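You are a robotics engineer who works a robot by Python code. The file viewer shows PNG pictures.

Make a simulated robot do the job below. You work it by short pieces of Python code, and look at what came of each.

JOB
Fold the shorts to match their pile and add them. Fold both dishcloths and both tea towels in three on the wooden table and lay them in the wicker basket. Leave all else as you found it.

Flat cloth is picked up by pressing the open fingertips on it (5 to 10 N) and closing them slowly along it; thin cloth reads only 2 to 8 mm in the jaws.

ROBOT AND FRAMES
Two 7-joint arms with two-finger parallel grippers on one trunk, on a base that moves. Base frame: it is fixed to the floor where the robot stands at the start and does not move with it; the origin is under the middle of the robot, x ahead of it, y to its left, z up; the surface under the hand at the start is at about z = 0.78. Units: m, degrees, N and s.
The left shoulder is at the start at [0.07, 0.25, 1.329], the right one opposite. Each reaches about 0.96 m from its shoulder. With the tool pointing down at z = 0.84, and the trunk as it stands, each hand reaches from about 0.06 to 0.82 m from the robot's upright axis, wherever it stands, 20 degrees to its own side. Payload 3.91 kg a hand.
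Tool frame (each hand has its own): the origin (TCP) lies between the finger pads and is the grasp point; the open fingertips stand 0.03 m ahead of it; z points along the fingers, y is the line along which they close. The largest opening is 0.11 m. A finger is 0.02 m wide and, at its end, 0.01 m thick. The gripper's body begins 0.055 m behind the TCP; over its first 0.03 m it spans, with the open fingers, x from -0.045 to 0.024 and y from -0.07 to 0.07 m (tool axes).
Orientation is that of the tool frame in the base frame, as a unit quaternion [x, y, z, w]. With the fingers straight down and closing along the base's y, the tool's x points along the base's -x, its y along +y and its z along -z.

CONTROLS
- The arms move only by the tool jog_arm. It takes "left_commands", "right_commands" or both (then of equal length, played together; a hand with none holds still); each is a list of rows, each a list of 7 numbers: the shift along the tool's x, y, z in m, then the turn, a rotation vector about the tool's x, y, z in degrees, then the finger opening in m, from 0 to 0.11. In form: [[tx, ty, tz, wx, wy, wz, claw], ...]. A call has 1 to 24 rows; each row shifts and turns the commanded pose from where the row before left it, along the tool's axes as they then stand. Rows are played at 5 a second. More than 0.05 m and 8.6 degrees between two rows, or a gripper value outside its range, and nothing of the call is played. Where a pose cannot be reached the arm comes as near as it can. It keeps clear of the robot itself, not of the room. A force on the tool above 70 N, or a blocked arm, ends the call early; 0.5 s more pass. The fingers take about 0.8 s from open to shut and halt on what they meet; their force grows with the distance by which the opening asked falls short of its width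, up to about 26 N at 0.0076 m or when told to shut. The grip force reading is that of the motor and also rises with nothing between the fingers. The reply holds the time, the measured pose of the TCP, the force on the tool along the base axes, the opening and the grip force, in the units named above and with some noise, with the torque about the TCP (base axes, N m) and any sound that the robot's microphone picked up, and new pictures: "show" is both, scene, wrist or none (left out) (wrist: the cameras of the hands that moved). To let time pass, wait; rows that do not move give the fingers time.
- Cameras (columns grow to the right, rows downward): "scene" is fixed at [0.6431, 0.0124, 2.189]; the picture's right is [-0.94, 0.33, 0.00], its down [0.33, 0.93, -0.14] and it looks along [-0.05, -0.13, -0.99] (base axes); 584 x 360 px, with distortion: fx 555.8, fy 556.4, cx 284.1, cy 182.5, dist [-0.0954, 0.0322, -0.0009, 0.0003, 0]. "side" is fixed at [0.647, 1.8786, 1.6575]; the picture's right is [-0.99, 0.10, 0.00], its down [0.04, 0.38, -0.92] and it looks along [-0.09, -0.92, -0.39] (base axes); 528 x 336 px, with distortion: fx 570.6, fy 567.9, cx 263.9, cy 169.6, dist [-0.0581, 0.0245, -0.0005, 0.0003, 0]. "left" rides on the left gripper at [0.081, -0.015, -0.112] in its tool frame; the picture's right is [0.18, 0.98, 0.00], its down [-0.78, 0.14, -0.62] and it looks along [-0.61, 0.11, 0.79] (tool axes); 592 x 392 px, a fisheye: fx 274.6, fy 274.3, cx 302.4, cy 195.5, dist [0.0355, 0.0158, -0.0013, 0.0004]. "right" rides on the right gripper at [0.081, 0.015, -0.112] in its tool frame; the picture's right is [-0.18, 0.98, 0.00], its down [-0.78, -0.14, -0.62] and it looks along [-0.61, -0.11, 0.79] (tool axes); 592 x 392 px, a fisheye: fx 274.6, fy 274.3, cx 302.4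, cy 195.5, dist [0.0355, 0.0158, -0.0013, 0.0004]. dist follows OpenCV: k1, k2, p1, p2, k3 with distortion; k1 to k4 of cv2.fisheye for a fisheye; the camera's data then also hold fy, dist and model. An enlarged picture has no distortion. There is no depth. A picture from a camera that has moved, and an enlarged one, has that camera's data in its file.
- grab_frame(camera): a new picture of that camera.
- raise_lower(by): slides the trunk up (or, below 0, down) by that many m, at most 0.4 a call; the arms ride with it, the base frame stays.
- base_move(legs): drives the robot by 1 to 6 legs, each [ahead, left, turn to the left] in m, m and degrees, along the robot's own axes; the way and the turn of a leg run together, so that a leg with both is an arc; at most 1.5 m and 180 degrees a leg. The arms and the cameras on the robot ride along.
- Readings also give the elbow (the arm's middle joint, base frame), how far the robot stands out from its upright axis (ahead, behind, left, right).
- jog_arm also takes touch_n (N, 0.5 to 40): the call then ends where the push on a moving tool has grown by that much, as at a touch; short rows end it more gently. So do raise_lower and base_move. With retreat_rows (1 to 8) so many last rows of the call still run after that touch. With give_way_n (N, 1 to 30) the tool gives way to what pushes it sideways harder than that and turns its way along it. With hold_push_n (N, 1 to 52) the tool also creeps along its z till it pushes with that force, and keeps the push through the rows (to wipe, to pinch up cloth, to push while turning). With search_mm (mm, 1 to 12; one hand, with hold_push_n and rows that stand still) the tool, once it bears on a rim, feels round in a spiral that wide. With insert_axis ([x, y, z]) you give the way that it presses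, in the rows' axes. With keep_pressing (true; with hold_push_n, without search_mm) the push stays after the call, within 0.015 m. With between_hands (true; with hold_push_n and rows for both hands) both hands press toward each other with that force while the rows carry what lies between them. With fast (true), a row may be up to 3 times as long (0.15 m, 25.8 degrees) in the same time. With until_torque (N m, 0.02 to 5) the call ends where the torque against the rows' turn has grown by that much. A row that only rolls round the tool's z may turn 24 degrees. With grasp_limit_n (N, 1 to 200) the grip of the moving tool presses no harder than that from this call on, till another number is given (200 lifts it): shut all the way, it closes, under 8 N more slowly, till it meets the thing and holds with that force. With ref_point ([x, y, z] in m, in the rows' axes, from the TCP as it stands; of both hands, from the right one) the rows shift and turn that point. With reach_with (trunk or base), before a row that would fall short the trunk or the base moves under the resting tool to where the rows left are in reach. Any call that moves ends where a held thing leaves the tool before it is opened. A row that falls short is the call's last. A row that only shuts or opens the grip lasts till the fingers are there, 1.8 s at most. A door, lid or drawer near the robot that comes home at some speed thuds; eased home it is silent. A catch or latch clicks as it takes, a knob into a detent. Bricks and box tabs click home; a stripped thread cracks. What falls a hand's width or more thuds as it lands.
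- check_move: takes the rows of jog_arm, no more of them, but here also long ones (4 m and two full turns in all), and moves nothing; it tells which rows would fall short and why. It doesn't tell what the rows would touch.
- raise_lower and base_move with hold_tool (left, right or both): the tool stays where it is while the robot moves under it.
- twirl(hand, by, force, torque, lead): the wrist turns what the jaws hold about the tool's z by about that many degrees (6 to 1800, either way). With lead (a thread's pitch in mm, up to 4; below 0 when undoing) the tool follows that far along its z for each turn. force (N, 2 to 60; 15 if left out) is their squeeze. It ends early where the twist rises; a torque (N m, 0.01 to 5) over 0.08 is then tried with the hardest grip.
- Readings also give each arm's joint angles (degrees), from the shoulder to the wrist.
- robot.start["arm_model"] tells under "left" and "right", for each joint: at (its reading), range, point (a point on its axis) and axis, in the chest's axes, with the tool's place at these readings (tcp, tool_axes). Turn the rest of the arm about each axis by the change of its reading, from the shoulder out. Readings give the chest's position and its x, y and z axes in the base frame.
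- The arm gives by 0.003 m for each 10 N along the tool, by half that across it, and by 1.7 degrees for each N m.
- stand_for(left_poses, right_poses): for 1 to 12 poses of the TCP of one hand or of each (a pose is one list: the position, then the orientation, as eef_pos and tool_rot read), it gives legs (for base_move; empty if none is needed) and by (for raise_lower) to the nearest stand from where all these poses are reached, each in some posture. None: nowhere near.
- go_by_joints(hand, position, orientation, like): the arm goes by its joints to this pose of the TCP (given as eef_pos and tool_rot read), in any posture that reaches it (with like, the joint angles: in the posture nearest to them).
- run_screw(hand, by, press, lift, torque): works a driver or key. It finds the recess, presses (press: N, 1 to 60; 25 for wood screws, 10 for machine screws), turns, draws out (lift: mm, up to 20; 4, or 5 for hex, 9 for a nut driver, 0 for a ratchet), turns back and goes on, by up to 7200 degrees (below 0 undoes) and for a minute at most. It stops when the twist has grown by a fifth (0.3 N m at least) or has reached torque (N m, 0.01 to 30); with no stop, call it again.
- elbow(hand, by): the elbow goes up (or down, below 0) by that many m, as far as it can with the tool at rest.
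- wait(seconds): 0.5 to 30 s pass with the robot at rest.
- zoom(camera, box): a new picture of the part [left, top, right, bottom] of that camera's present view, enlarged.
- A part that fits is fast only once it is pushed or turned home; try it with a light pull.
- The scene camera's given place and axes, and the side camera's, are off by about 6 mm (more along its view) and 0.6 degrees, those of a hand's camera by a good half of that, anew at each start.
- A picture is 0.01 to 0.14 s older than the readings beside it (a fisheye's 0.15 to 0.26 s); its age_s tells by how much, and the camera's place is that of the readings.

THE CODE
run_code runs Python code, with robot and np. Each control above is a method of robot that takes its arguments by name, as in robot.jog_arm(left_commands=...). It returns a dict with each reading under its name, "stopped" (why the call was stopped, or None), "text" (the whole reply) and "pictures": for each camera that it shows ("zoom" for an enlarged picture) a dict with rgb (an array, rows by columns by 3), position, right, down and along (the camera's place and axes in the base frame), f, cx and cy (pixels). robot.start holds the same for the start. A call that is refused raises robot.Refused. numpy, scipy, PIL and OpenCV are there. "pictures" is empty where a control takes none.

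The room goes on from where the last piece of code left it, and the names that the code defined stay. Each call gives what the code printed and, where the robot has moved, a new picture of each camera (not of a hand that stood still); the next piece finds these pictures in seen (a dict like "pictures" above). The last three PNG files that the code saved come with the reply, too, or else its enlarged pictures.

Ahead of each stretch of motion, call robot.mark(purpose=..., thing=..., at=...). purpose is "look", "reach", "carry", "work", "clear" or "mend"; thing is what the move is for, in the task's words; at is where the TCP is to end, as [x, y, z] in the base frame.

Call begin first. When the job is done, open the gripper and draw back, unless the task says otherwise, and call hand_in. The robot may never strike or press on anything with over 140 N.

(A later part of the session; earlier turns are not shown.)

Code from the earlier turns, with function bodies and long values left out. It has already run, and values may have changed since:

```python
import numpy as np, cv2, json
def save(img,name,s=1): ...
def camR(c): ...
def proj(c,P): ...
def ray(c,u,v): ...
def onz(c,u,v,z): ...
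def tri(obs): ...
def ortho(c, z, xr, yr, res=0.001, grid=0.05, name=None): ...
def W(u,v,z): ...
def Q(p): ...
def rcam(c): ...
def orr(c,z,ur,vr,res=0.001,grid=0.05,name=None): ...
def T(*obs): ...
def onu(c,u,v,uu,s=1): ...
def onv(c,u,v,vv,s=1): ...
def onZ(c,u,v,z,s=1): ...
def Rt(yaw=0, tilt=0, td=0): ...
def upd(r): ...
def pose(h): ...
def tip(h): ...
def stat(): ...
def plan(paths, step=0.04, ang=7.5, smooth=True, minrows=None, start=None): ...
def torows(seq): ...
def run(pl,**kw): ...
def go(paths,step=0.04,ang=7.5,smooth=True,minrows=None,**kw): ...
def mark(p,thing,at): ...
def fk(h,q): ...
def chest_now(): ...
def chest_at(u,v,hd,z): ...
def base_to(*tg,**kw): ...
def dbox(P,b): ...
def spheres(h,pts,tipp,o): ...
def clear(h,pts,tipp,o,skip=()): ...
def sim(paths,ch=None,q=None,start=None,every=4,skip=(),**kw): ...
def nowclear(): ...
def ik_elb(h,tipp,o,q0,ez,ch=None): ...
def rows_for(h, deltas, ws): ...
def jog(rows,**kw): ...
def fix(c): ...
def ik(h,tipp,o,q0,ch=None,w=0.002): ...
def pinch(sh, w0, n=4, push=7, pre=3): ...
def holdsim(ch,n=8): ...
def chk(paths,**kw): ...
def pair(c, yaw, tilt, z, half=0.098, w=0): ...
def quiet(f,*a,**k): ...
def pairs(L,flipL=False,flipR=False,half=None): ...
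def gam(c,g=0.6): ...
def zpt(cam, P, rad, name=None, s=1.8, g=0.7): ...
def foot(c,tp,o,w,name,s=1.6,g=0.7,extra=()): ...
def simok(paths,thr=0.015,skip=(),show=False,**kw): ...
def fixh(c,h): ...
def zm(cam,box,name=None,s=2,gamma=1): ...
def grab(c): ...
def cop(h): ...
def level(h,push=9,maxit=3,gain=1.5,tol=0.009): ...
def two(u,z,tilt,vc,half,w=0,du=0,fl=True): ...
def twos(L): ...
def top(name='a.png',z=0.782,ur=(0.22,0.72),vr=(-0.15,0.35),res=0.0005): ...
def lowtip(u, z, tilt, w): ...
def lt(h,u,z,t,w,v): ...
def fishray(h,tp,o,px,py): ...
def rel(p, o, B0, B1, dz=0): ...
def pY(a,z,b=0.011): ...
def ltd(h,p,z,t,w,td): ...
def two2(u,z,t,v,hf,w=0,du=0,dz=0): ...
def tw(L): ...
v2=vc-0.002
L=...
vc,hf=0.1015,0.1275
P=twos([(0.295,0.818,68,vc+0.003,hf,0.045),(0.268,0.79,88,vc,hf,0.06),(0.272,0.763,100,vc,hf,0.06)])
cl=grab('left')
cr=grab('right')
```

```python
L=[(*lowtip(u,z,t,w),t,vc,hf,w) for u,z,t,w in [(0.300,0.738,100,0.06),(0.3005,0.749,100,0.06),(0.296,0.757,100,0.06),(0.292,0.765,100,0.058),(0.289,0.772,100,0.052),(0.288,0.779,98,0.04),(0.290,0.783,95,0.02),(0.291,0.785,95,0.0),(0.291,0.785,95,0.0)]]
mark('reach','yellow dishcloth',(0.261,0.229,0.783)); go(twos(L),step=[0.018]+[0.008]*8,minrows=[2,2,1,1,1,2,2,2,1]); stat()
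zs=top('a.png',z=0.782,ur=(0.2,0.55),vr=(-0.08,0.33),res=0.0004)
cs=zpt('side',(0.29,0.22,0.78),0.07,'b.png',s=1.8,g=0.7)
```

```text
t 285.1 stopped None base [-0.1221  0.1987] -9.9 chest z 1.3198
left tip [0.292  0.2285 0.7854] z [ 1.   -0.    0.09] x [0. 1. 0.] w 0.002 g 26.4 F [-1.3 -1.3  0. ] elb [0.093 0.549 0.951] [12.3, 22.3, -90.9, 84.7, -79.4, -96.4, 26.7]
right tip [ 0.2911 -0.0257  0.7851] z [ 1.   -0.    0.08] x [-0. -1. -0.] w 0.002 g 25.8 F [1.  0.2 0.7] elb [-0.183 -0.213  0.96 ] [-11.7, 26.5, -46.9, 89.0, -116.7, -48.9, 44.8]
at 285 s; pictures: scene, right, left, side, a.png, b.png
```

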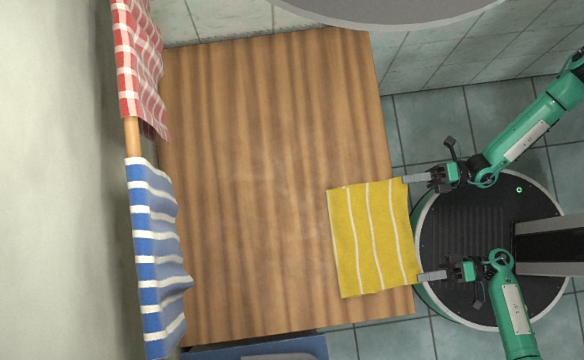

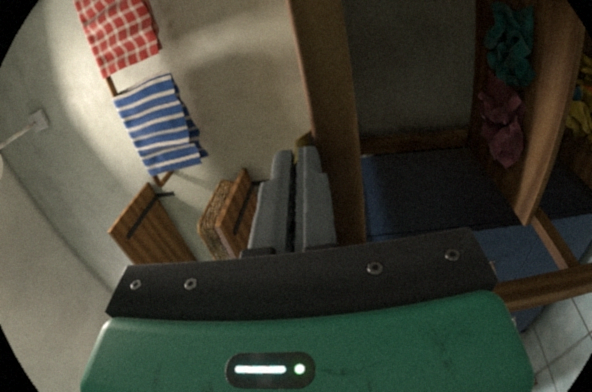

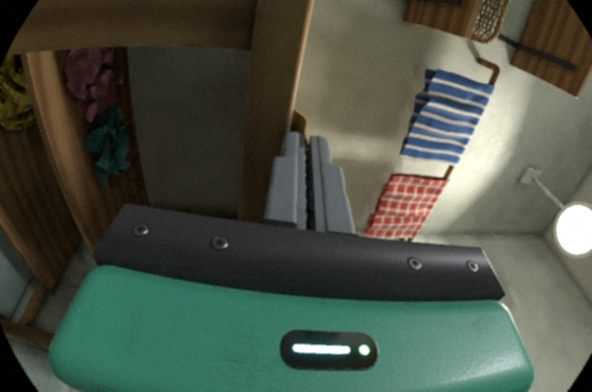

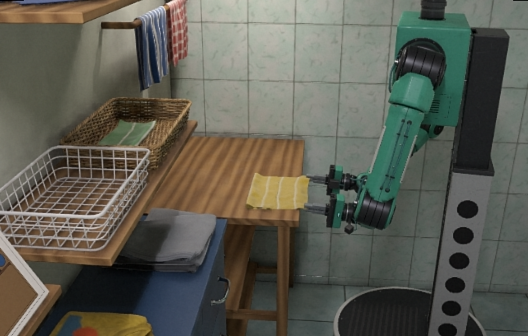

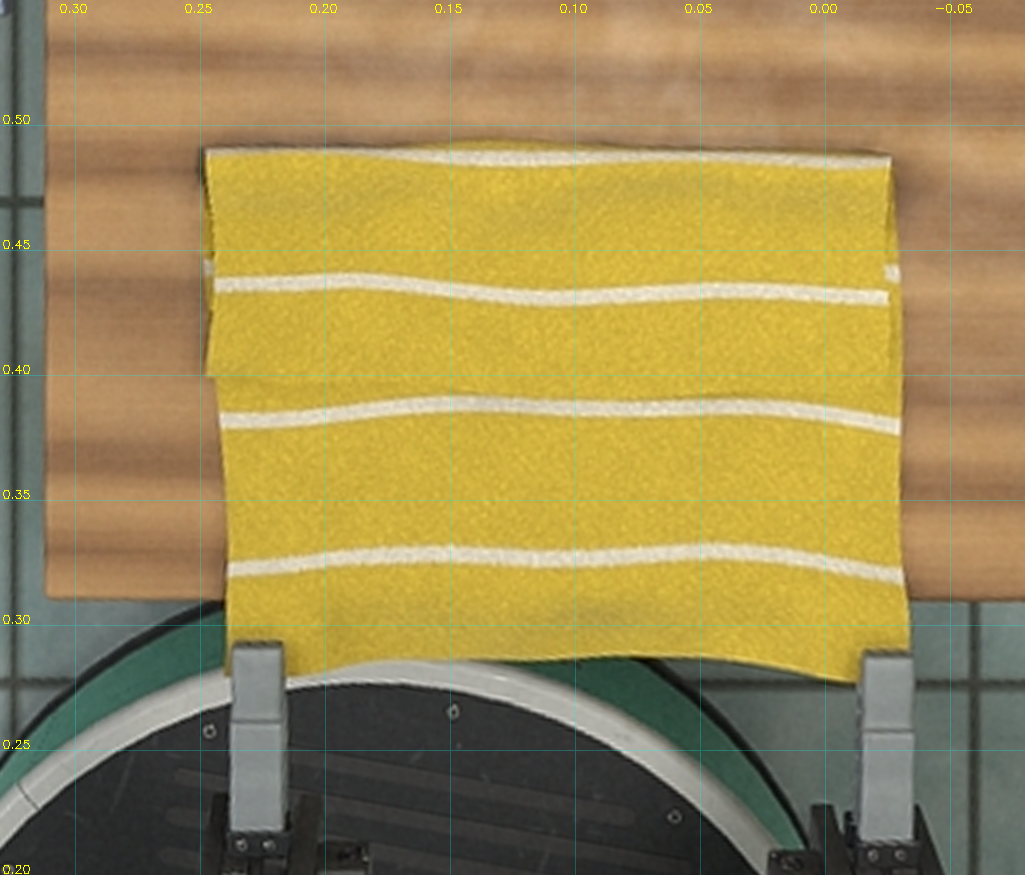

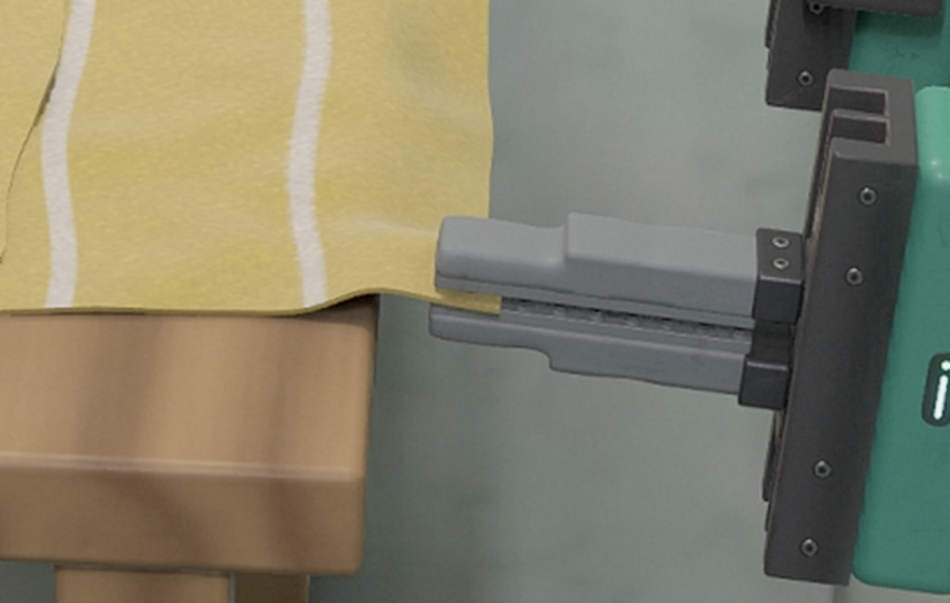

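```python
hf=0.128
Lp=[(0.235,0.790,88,vc,hf,0),(0.179,0.795,80,vc,hf,0)]
Lf=[(0.197,0.825,68,vc,hf,0,0),(0.235,0.85,50,vc+0.001,hf,0,0),(0.275,0.857,30,vc+0.003,hf,0,0),(0.312,0.836,8,vc+0.005,hf,0,0.001),(0.345,0.81,-12,vc+0.007,hf,0,0.001)]
if simok(twos(Lp+Lf),skip=('table',),step=0.02,thr=0.05):
    mark('work','yellow dishcloth',(0.367,0.236,0.828)); go(twos(Lp+Lf),step=[0.015,0.015]+[0.02]*5); stat()
zs=top('a.png',z=0.782,ur=(0.17,0.52),vr=(-0.08,0.33),res=0.0004)
cs=zpt('side',(0.33,0.22,0.79),0.11,'b.png',s=1.8,g=0.7)
```

```text
left worst (0.163, 'cab', 'body', 20) | right worst (0.105, 'swall', 'elbow', 11)
t 290.6 stopped None base [-0.1221  0.1987] -9.9 chest z 1.3193
left tip [0.3466 0.2376 0.8085] z [-0.21 -0.01 -0.98] x [-0.01  1.   -0.01] w 0.002 g 26.1 F [-0.3 -0.5  0.3] elb [0.182 0.544 0.986] [24.8, 23.1, -47.4, 99.0, 44.3, -104.5, -30.0]
right tip [ 0.3448 -0.0196  0.8097] z [-0.2   0.   -0.98] x [ 0.01 -1.   -0.  ] w 0.002 g 26.2 F [-0.9 -0.2 -0.3] elb [ 0.062 -0.19   0.975] [24.8, 16.4, -39.5, 91.9, 34.3, -110.8, -59.4]
at 291 s; pictures: scene, right, left, side, a.png, b.png
```

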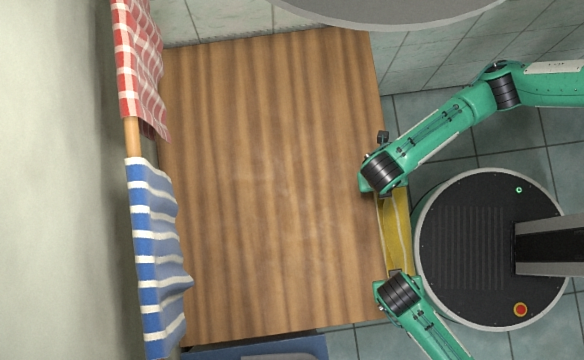

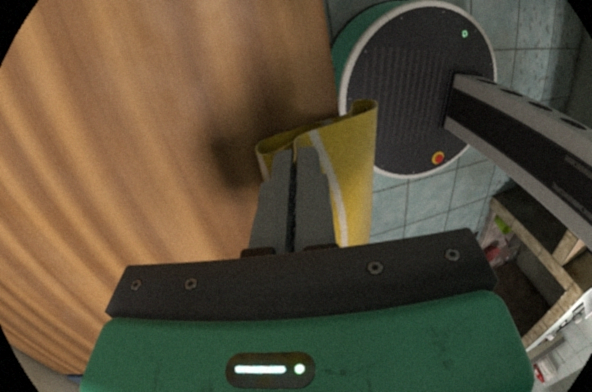

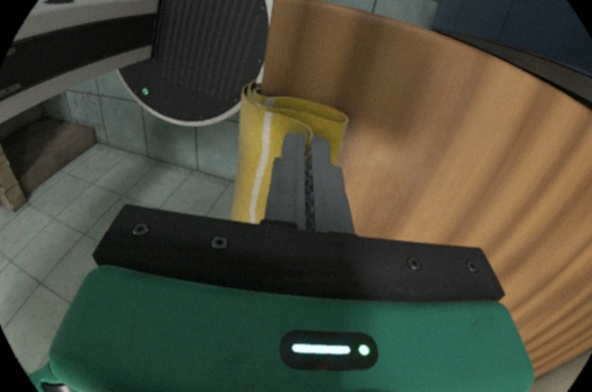

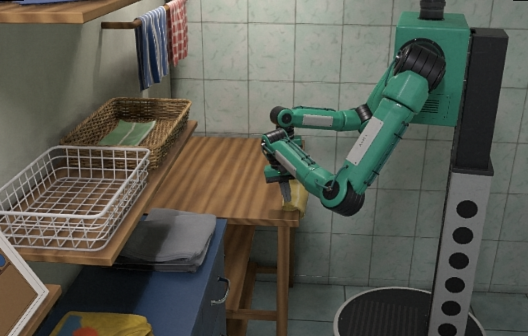

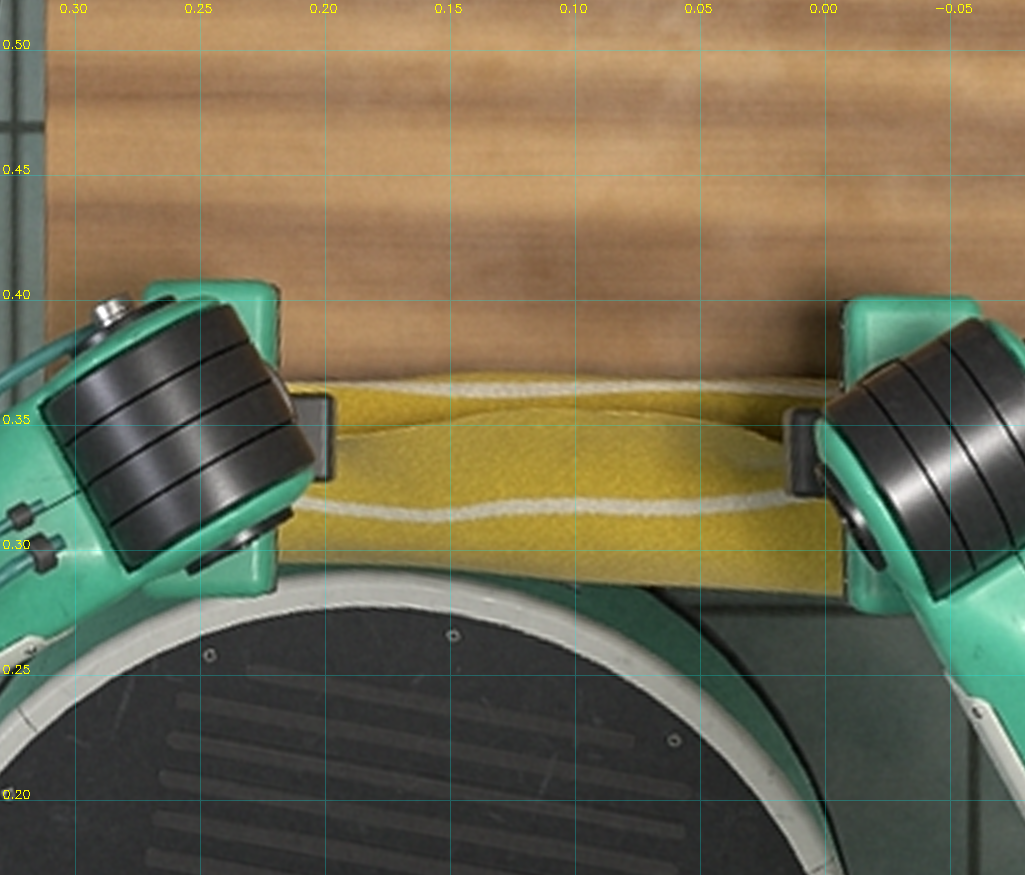

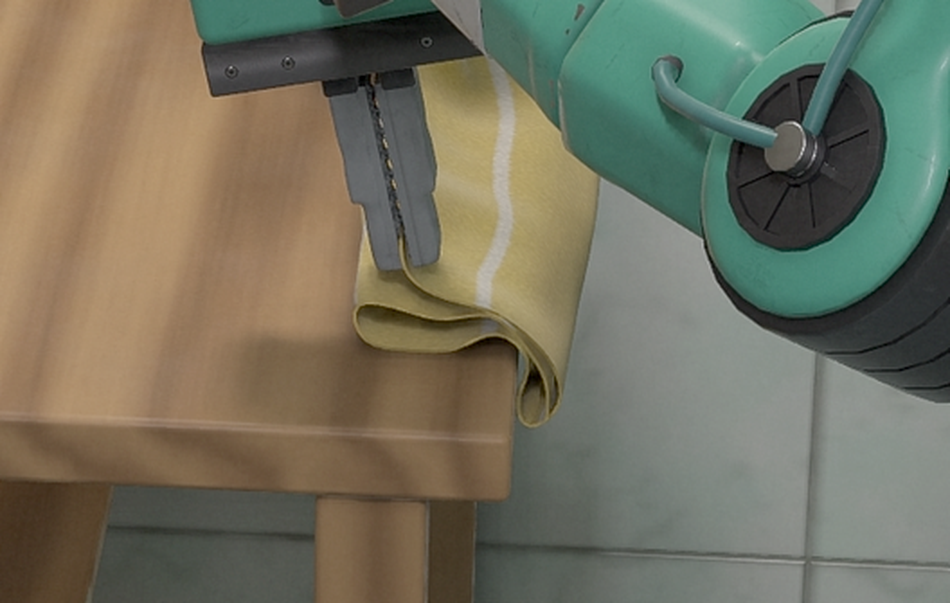

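```python
v2=vc+0.007
go(twos([(0.347,0.792,-6,v2,hf,0,0.001)]),step=0.01)
d=np.array([0.014,0,0]); dr=np.array([0.011,0,0])
mark('mend','yellow dishcloth',(0.365,0.236,0.815))
jog({'left':rows_for('left',[(0,0,0)]*3+[d/3]*3,[0]*6),'right':rows_for('right',[(0,0,0)]*3+[dr/3]*3,[0]*6)},hold_push_n=3); stat()
zs=top('a.png',z=0.782,ur=(0.17,0.52),vr=(-0.08,0.33),res=0.0004)
cs=zpt('side',(0.33,0.22,0.79),0.11,'b.png',s=1.8,g=0.7)
```

```text
t 293.8 stopped None base [-0.1221  0.1987] -9.9 chest z 1.3193
left tip [0.3595 0.2367 0.7866] z [-0.11 -0.   -0.99] x [ 0.  1. -0.] w 0.002 g 26.0 F [-0.6 -0.4  0.2] elb [0.179 0.547 0.985] [24.3, 23.5, -49.6, 97.8, 39.0, -99.2, -31.0]
right tip [ 0.3563 -0.0191  0.7932] z [-0.11 -0.   -0.99] x [-0.   -1.    0.01] w 0.002 g 25.8 F [-1.1  0.1  1.7] elb [ 0.053 -0.192  0.972] [23.7, 17.0, -40.6, 91.9, 31.0, -104.6, -59.5]
at 294 s; pictures: scene, right, left, side, a.png, b.png
```

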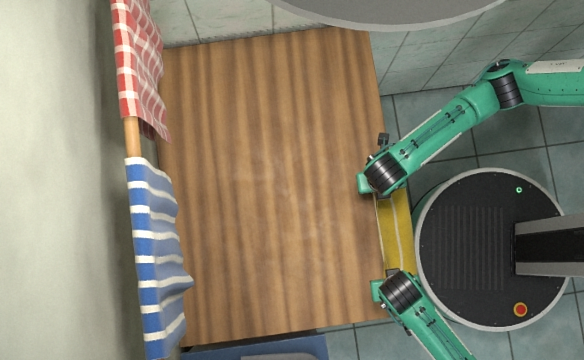

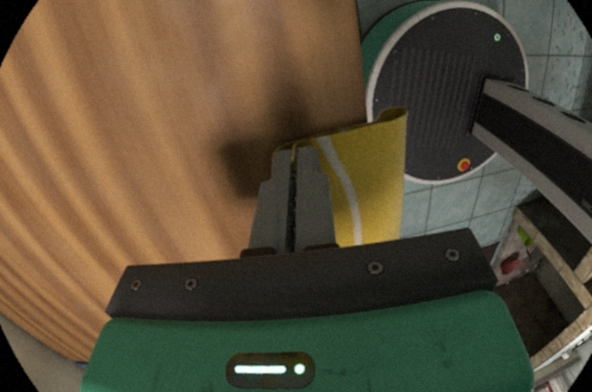

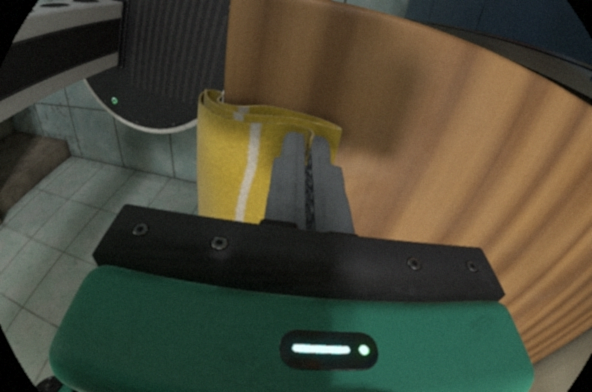

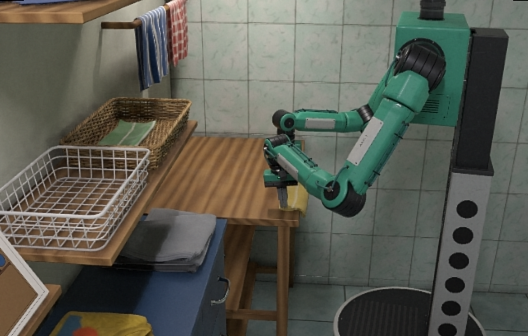

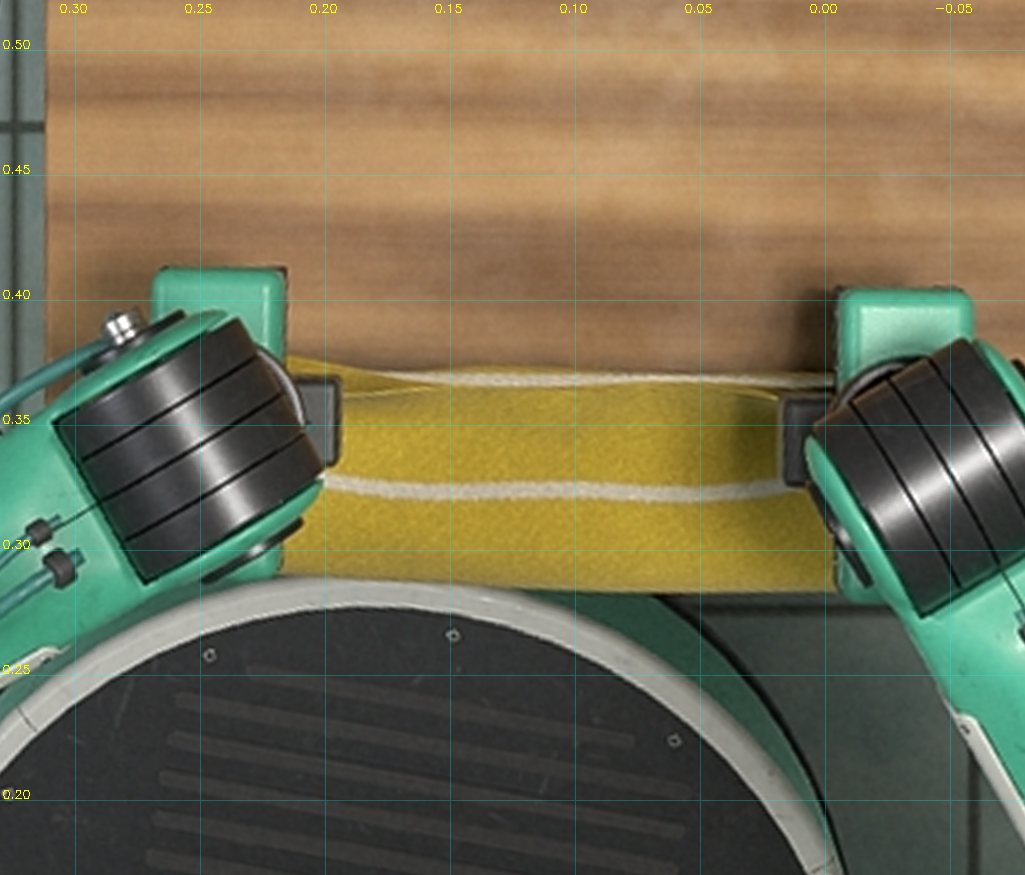

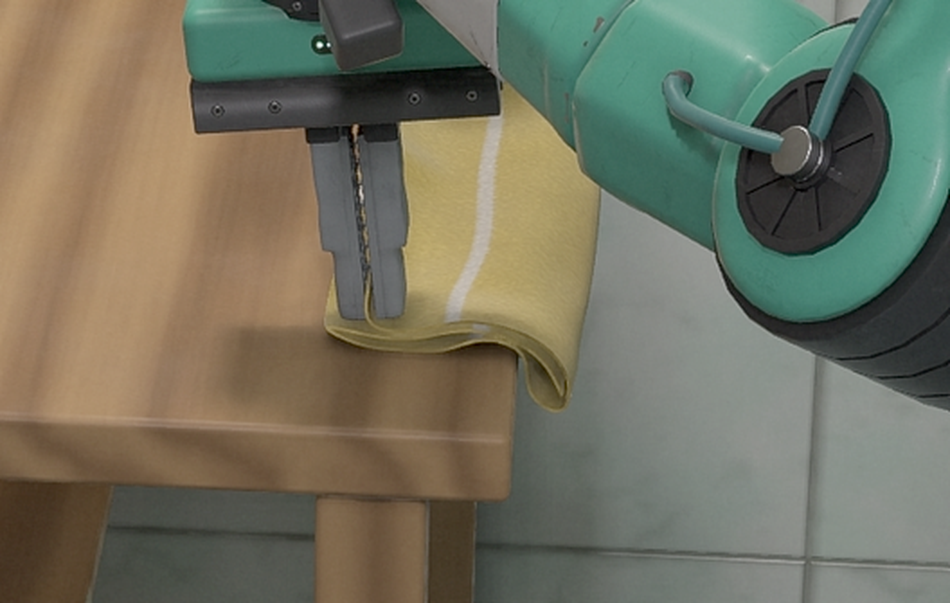

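```python
L=[(0.359,0.795,-8,v2,hf,0.003,0.001,-0.002),(0.361,0.798,-10,v2,hf,0.018,0.001,-0.002),(0.382,0.806,-10,v2,hf,0.025,0.001,-0.001),(0.39,0.83,-3,v2,hf,0.03,0,0)]
L[0]=(0.359,0.795,-8,v2,hf,0.0,0.001,-0.002)
if simok(tw(L),skip=('table',),step=0.012):
    mark('clear','yellow dishcloth',(0.39,0.236,0.86)); go(tw(L),step=0.012,minrows=[1,2,2,2]); stat()
cs=zpt('side',(0.33,0.22,0.79),0.11,'b.png',s=1.8,g=0.7)
cl=grab('left'); cr=grab('right')
save(255*(np.hstack([cl['rgb'][:260,130:400],cr['rgb'][:260,220:490]])/255.)**0.6,'a.png',2)
```

```text
left worst (0.141, 'cab', 'body', 4) | right worst (0.187, 'swall', 'elbow', 7)
t 295.9 stopped None base [-0.1221  0.1987] -9.9 chest z 1.3193
left tip [0.3906 0.2367 0.8305] z [-0.05  0.01 -1.  ] x [-0.    1.    0.01] w 0.0283 g 0.0 F [-0.3 -0.6  0. ] elb [0.201 0.546 0.998] [28.1, 23.9, -48.5, 100.4, 39.0, -102.4, -29.9]
right tip [ 0.3903 -0.0195  0.8301] z [-0.05  0.   -1.  ] x [-0. -1. -0.] w 0.0309 g 0.0 F [-0.5 -0.5 -0.3] elb [ 0.076 -0.193  0.983] [27.4, 16.5, -39.7, 92.6, 31.5, -105.4, -59.7]
at 296 s; pictures: scene, right, left, side, b.png, a.png
```

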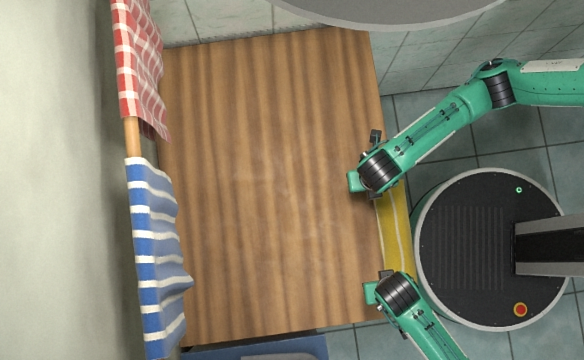

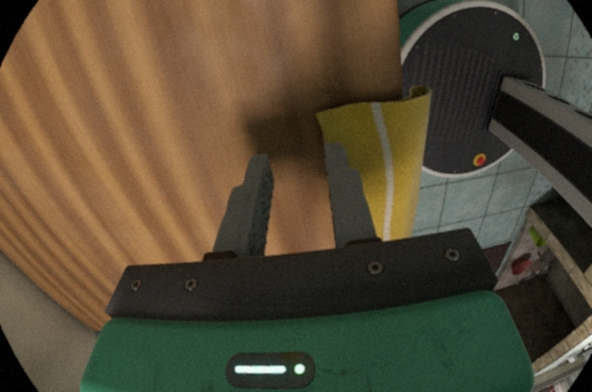

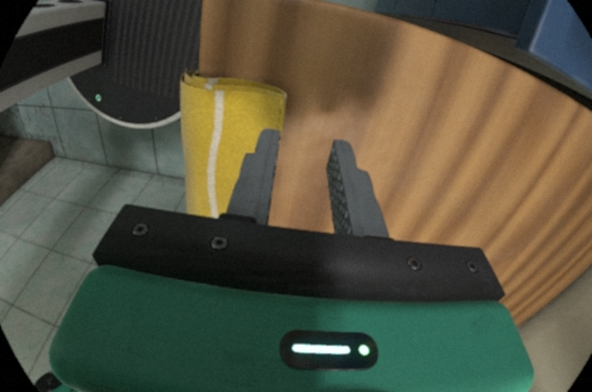

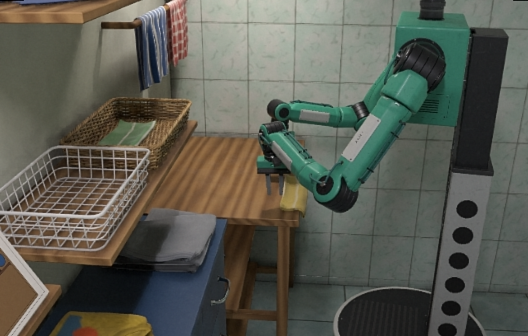

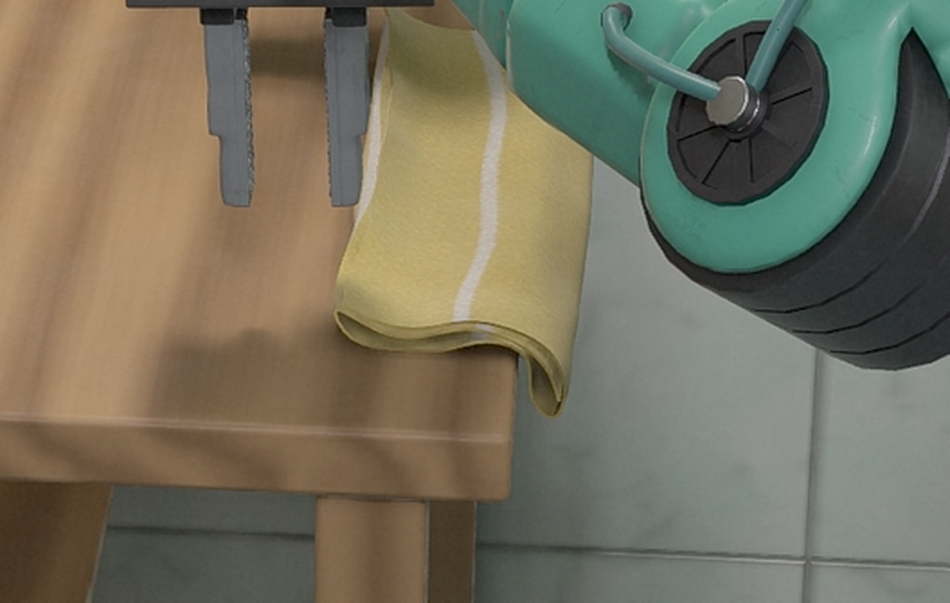

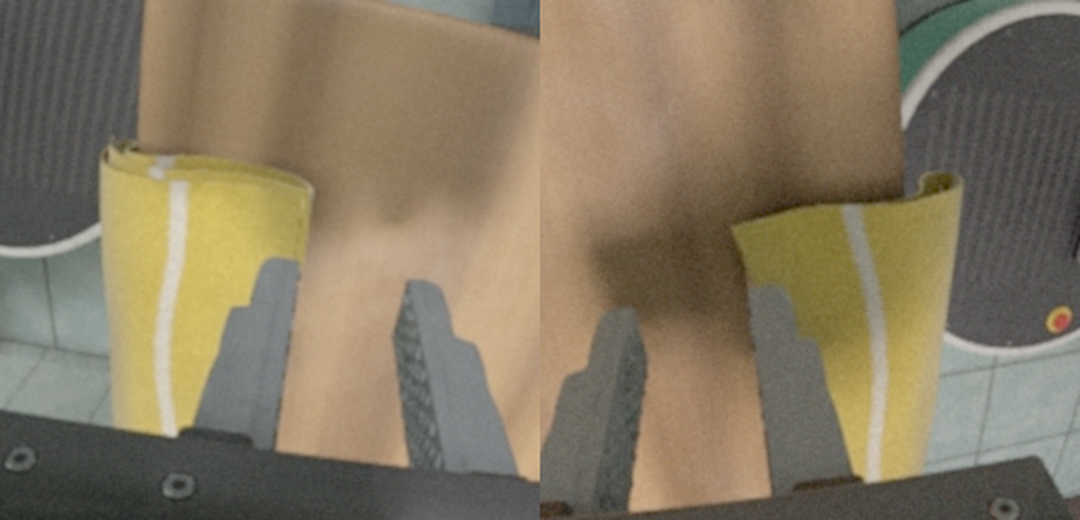

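```python
vc,hf=0.108,0.122
L=[(0.345,0.842,30,vc,hf,0.045),(0.27,0.826,68,vc,hf,0.06),(0.258,0.79,92,vc,hf,0.07),(*lowtip(0.272,0.735,105,0.07),105,vc,hf,0.07)]
if simok(twos(L),skip=('table',),thr=0.05):
    mark('reach','yellow dishcloth',(0.235,0.23,0.761)); go(twos(L)); stat()
zs=top('a.png',z=0.782,ur=(0.17,0.45),vr=(-0.08,0.33),res=0.0004)
cs=zpt('side',(0.31,0.22,0.78),0.08,'b.png',s=1.8,g=0.7)
z2=zm('right',(230,60,400,230),'c.png',1.6,0.55)
```

```text
left worst (0.169, 'cab', 'body', 0) | right worst (0.14, 'swall', 'elbow', 7)
t 300.4 stopped None base [-0.1221  0.1987] -9.9 chest z 1.3189
left tip [0.2629 0.2302 0.7687] z [ 0.97 -0.    0.26] x [ 0.  1. -0.] w 0.0703 g 0.1 F [-1.2 -1.1 -0.1] elb [0.06  0.526 0.936] [7.7, 18.0, -88.4, 73.3, -91.2, -100.5, 32.8]
right tip [ 0.2625 -0.0145  0.7684] z [ 0.97 -0.    0.26] x [-0. -1.  0.] w 0.0703 g 0.0 F [0.8 0.1 0.6] elb [-0.173 -0.191  0.949] [-10.4, 23.0, -50.1, 77.5, -129.3, -63.5, 55.4]
at 300 s; pictures: scene, right, left, side, a.png, b.png, c.png
```

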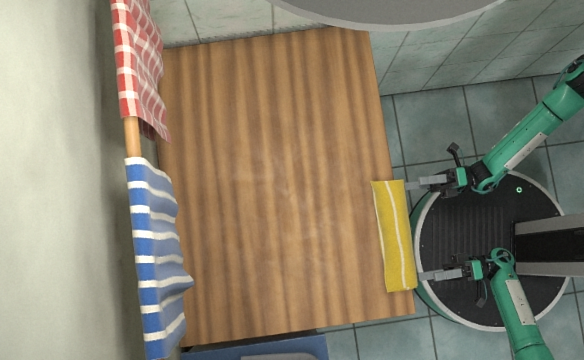

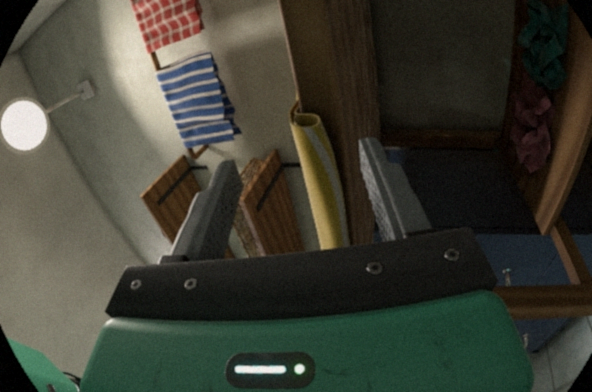

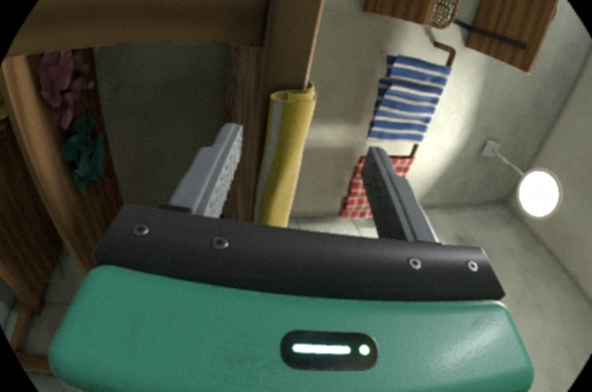

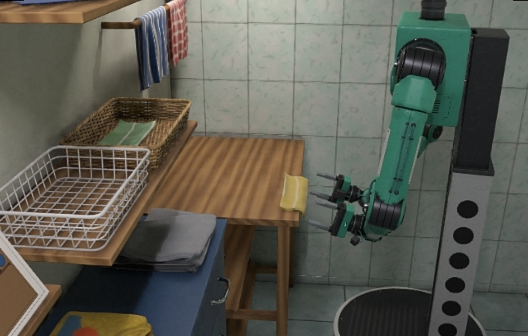

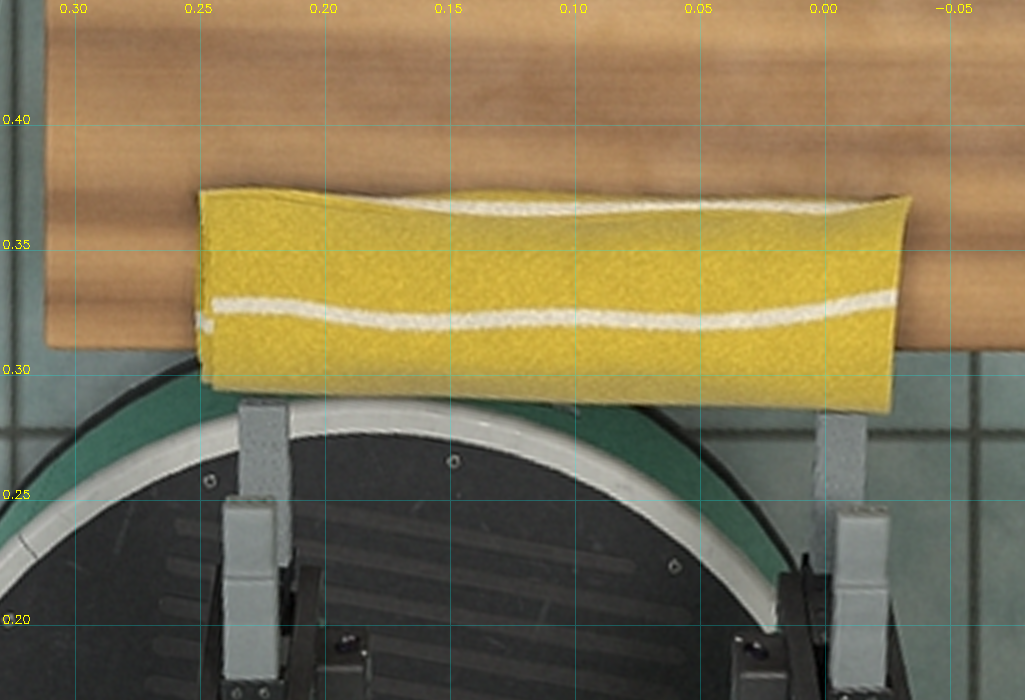

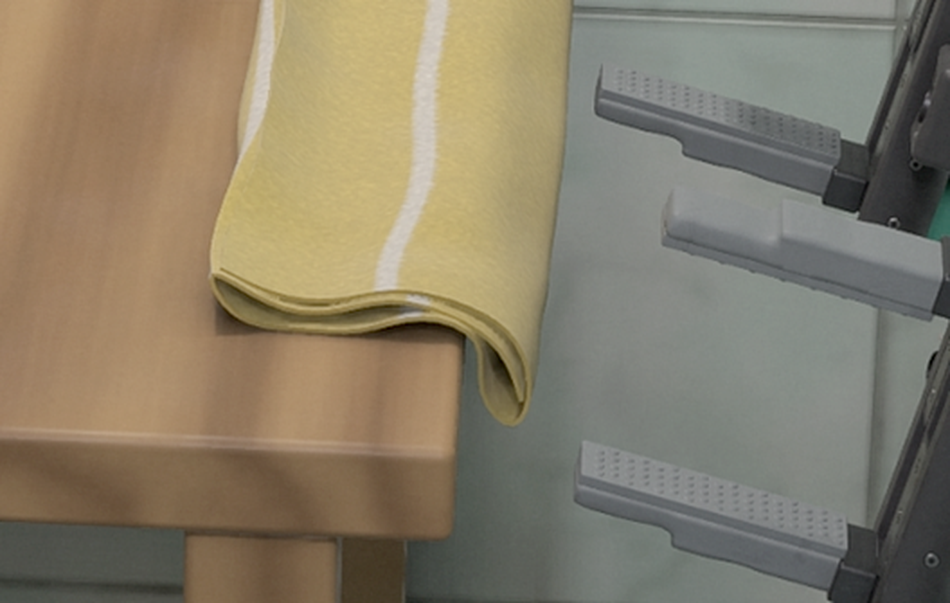

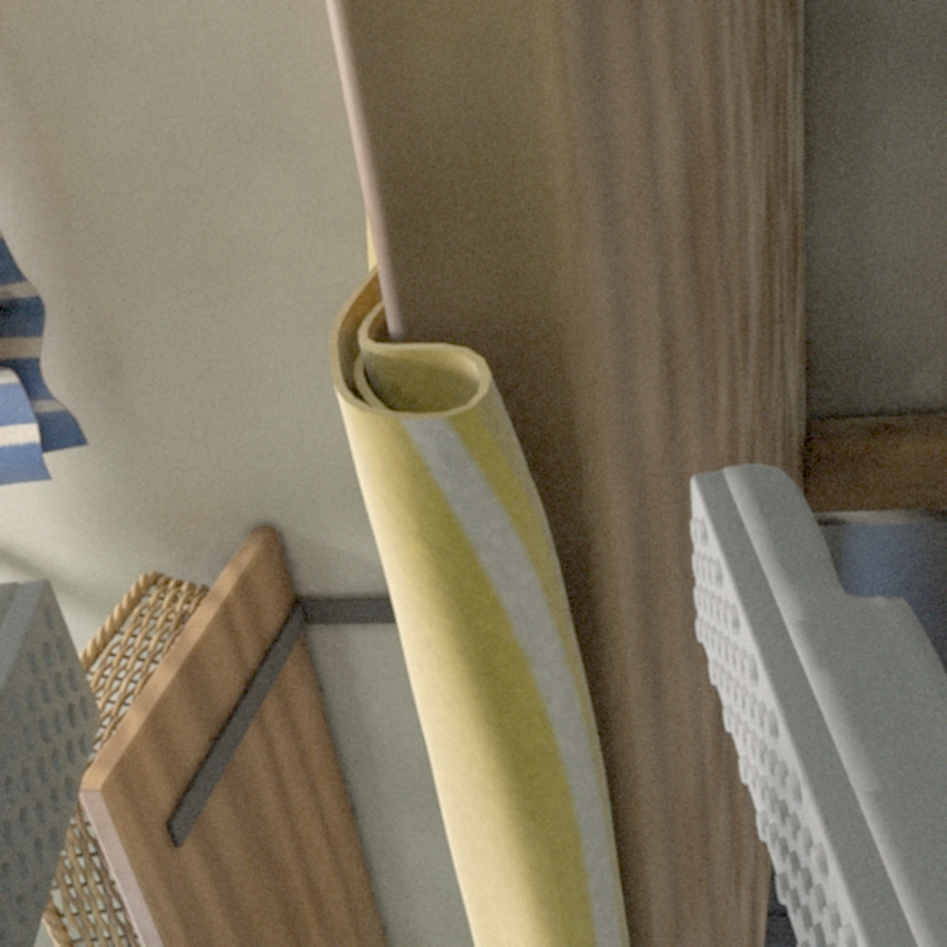

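```python
L=[(*lowtip(u,z,t,w),t,vc,hf,w) for u,z,t,w in [(0.300,0.741,105,0.07),(0.301,0.753,105,0.066),(0.297,0.762,104,0.06),(0.294,0.771,102,0.05),(0.292,0.779,98,0.034)]]
mark('reach','yellow dishcloth',(0.262,0.23,0.783)); go(twos(L),step=[0.018]+[0.008]*4,minrows=[2,2,1,2,2]); stat()
cs=zpt('side',(0.31,0.22,0.78),0.08,'b.png',s=1.8,g=0.7)
z2=zm('right',(230,60,400,230),'c.png',1.6,0.55)
```

```text
t 302.7 stopped None base [-0.1221  0.1987] -9.9 chest z 1.3194
left tip [0.2896 0.2295 0.7955] z [ 0.99 -0.    0.14] x [ 0.  1. -0.] w 0.0344 g 0.1 F [-1.4 -1.1 -0.5] elb [0.077 0.552 0.948] [9.6, 22.3, -87.1, 84.9, -84.6, -95.2, 26.1]
right tip [ 0.2893 -0.0138  0.796 ] z [0.99 0.   0.14] x [ 0. -1. -0.] w 0.0344 g 0.1 F [1.3 0.1 0.4] elb [-0.188 -0.2    0.956] [-12.6, 24.5, -45.6, 88.5, -122.2, -50.0, 47.3]
at 303 s; pictures: scene, right, left, side, b.png, c.png
```

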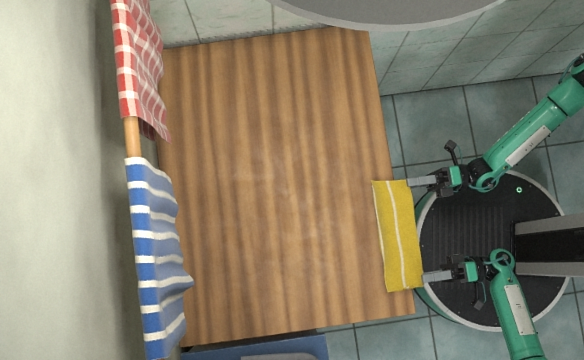

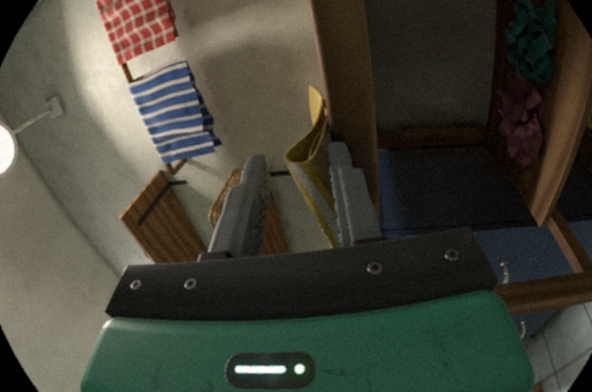

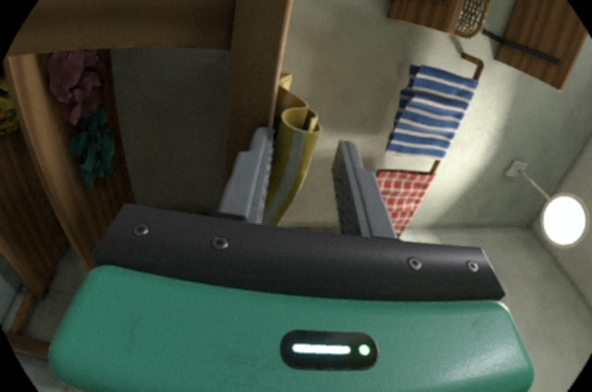

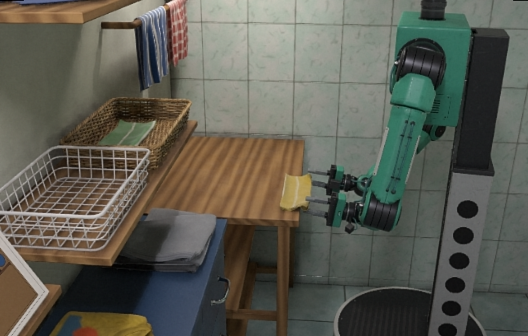

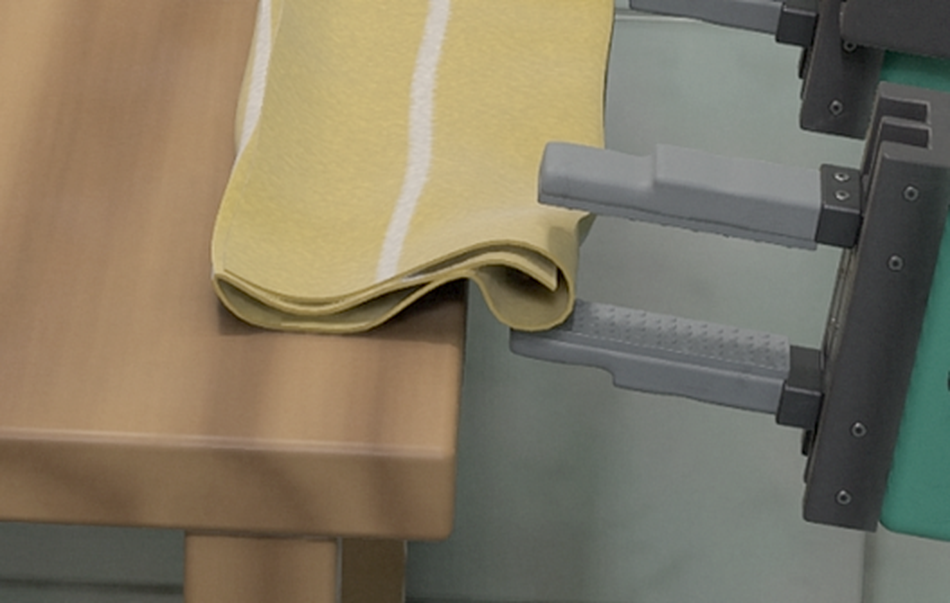

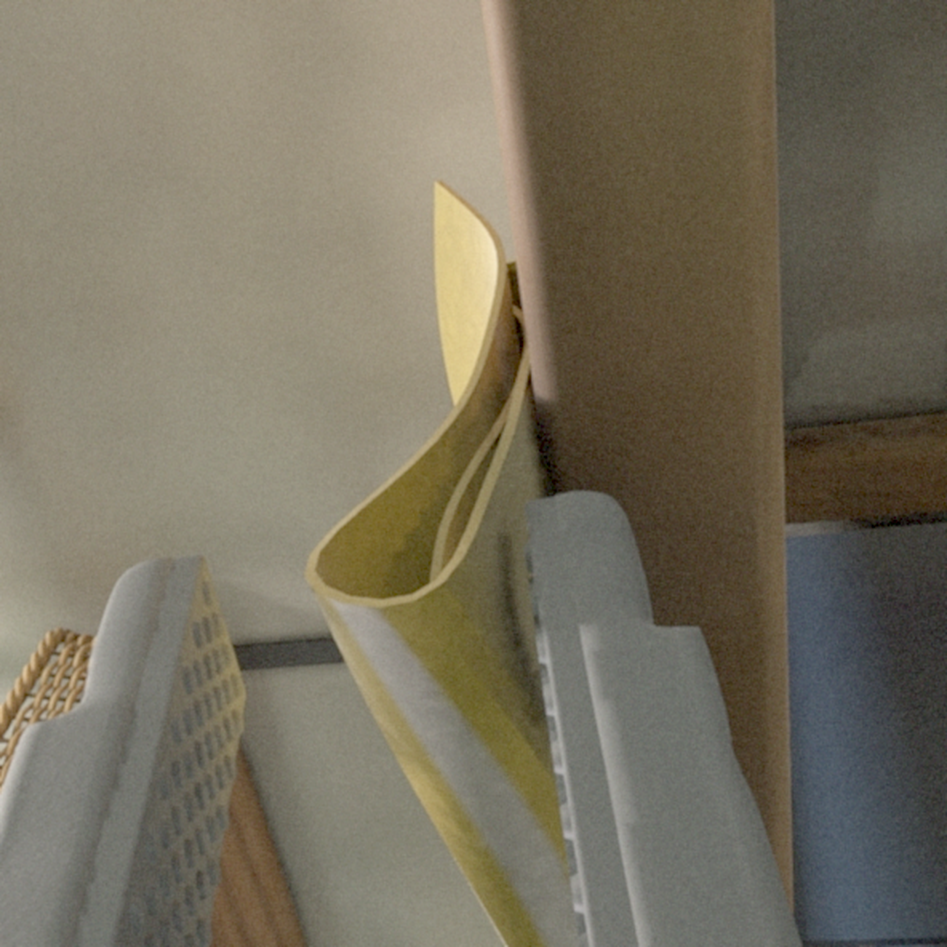

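```python
P={'left':[lt('left',0.289,0.781,97,0.024,0.2297),lt('left',0.289,0.786,95,0.0,0.2297),(None,None,0)],'right':[lt('right',0.292,0.781,97,0.024,-0.014),lt('right',0.293,0.786,95,0.0,-0.014),(None,None,0)]}
go(P,step=0.01,minrows=[2,3,2]); stat()
cs=zpt('side',(0.31,0.22,0.78),0.08,'b.png',s=1.8,g=0.7)
z2=zm('right',(230,60,400,230),'c.png',1.6,0.55)
zs=top('a.png',z=0.782,ur=(0.17,0.45),vr=(-0.08,0.33),res=0.0004)
```

```text
t 304.3 stopped None base [-0.1221  0.1987] -9.9 chest z 1.3194
left tip [0.2893 0.2299 0.7867] z [ 1.   -0.    0.09] x [0. 1. 0.] w 0.0036 g 26.1 F [-1.1 -1.  -0.3] elb [0.074 0.555 0.948] [9.1, 22.5, -86.6, 85.5, -82.4, -93.7, 25.7]
right tip [ 0.2934 -0.0143  0.7853] z [ 1.   -0.    0.09] x [-0. -1.  0.] w 0.0084 g 3.4 F [1.  0.2 0.2] elb [-0.189 -0.196  0.955] [-12.9, 23.9, -44.6, 88.5, -119.8, -47.2, 45.2]
at 304 s; pictures: scene, right, left, side, b.png, c.png, a.png
```

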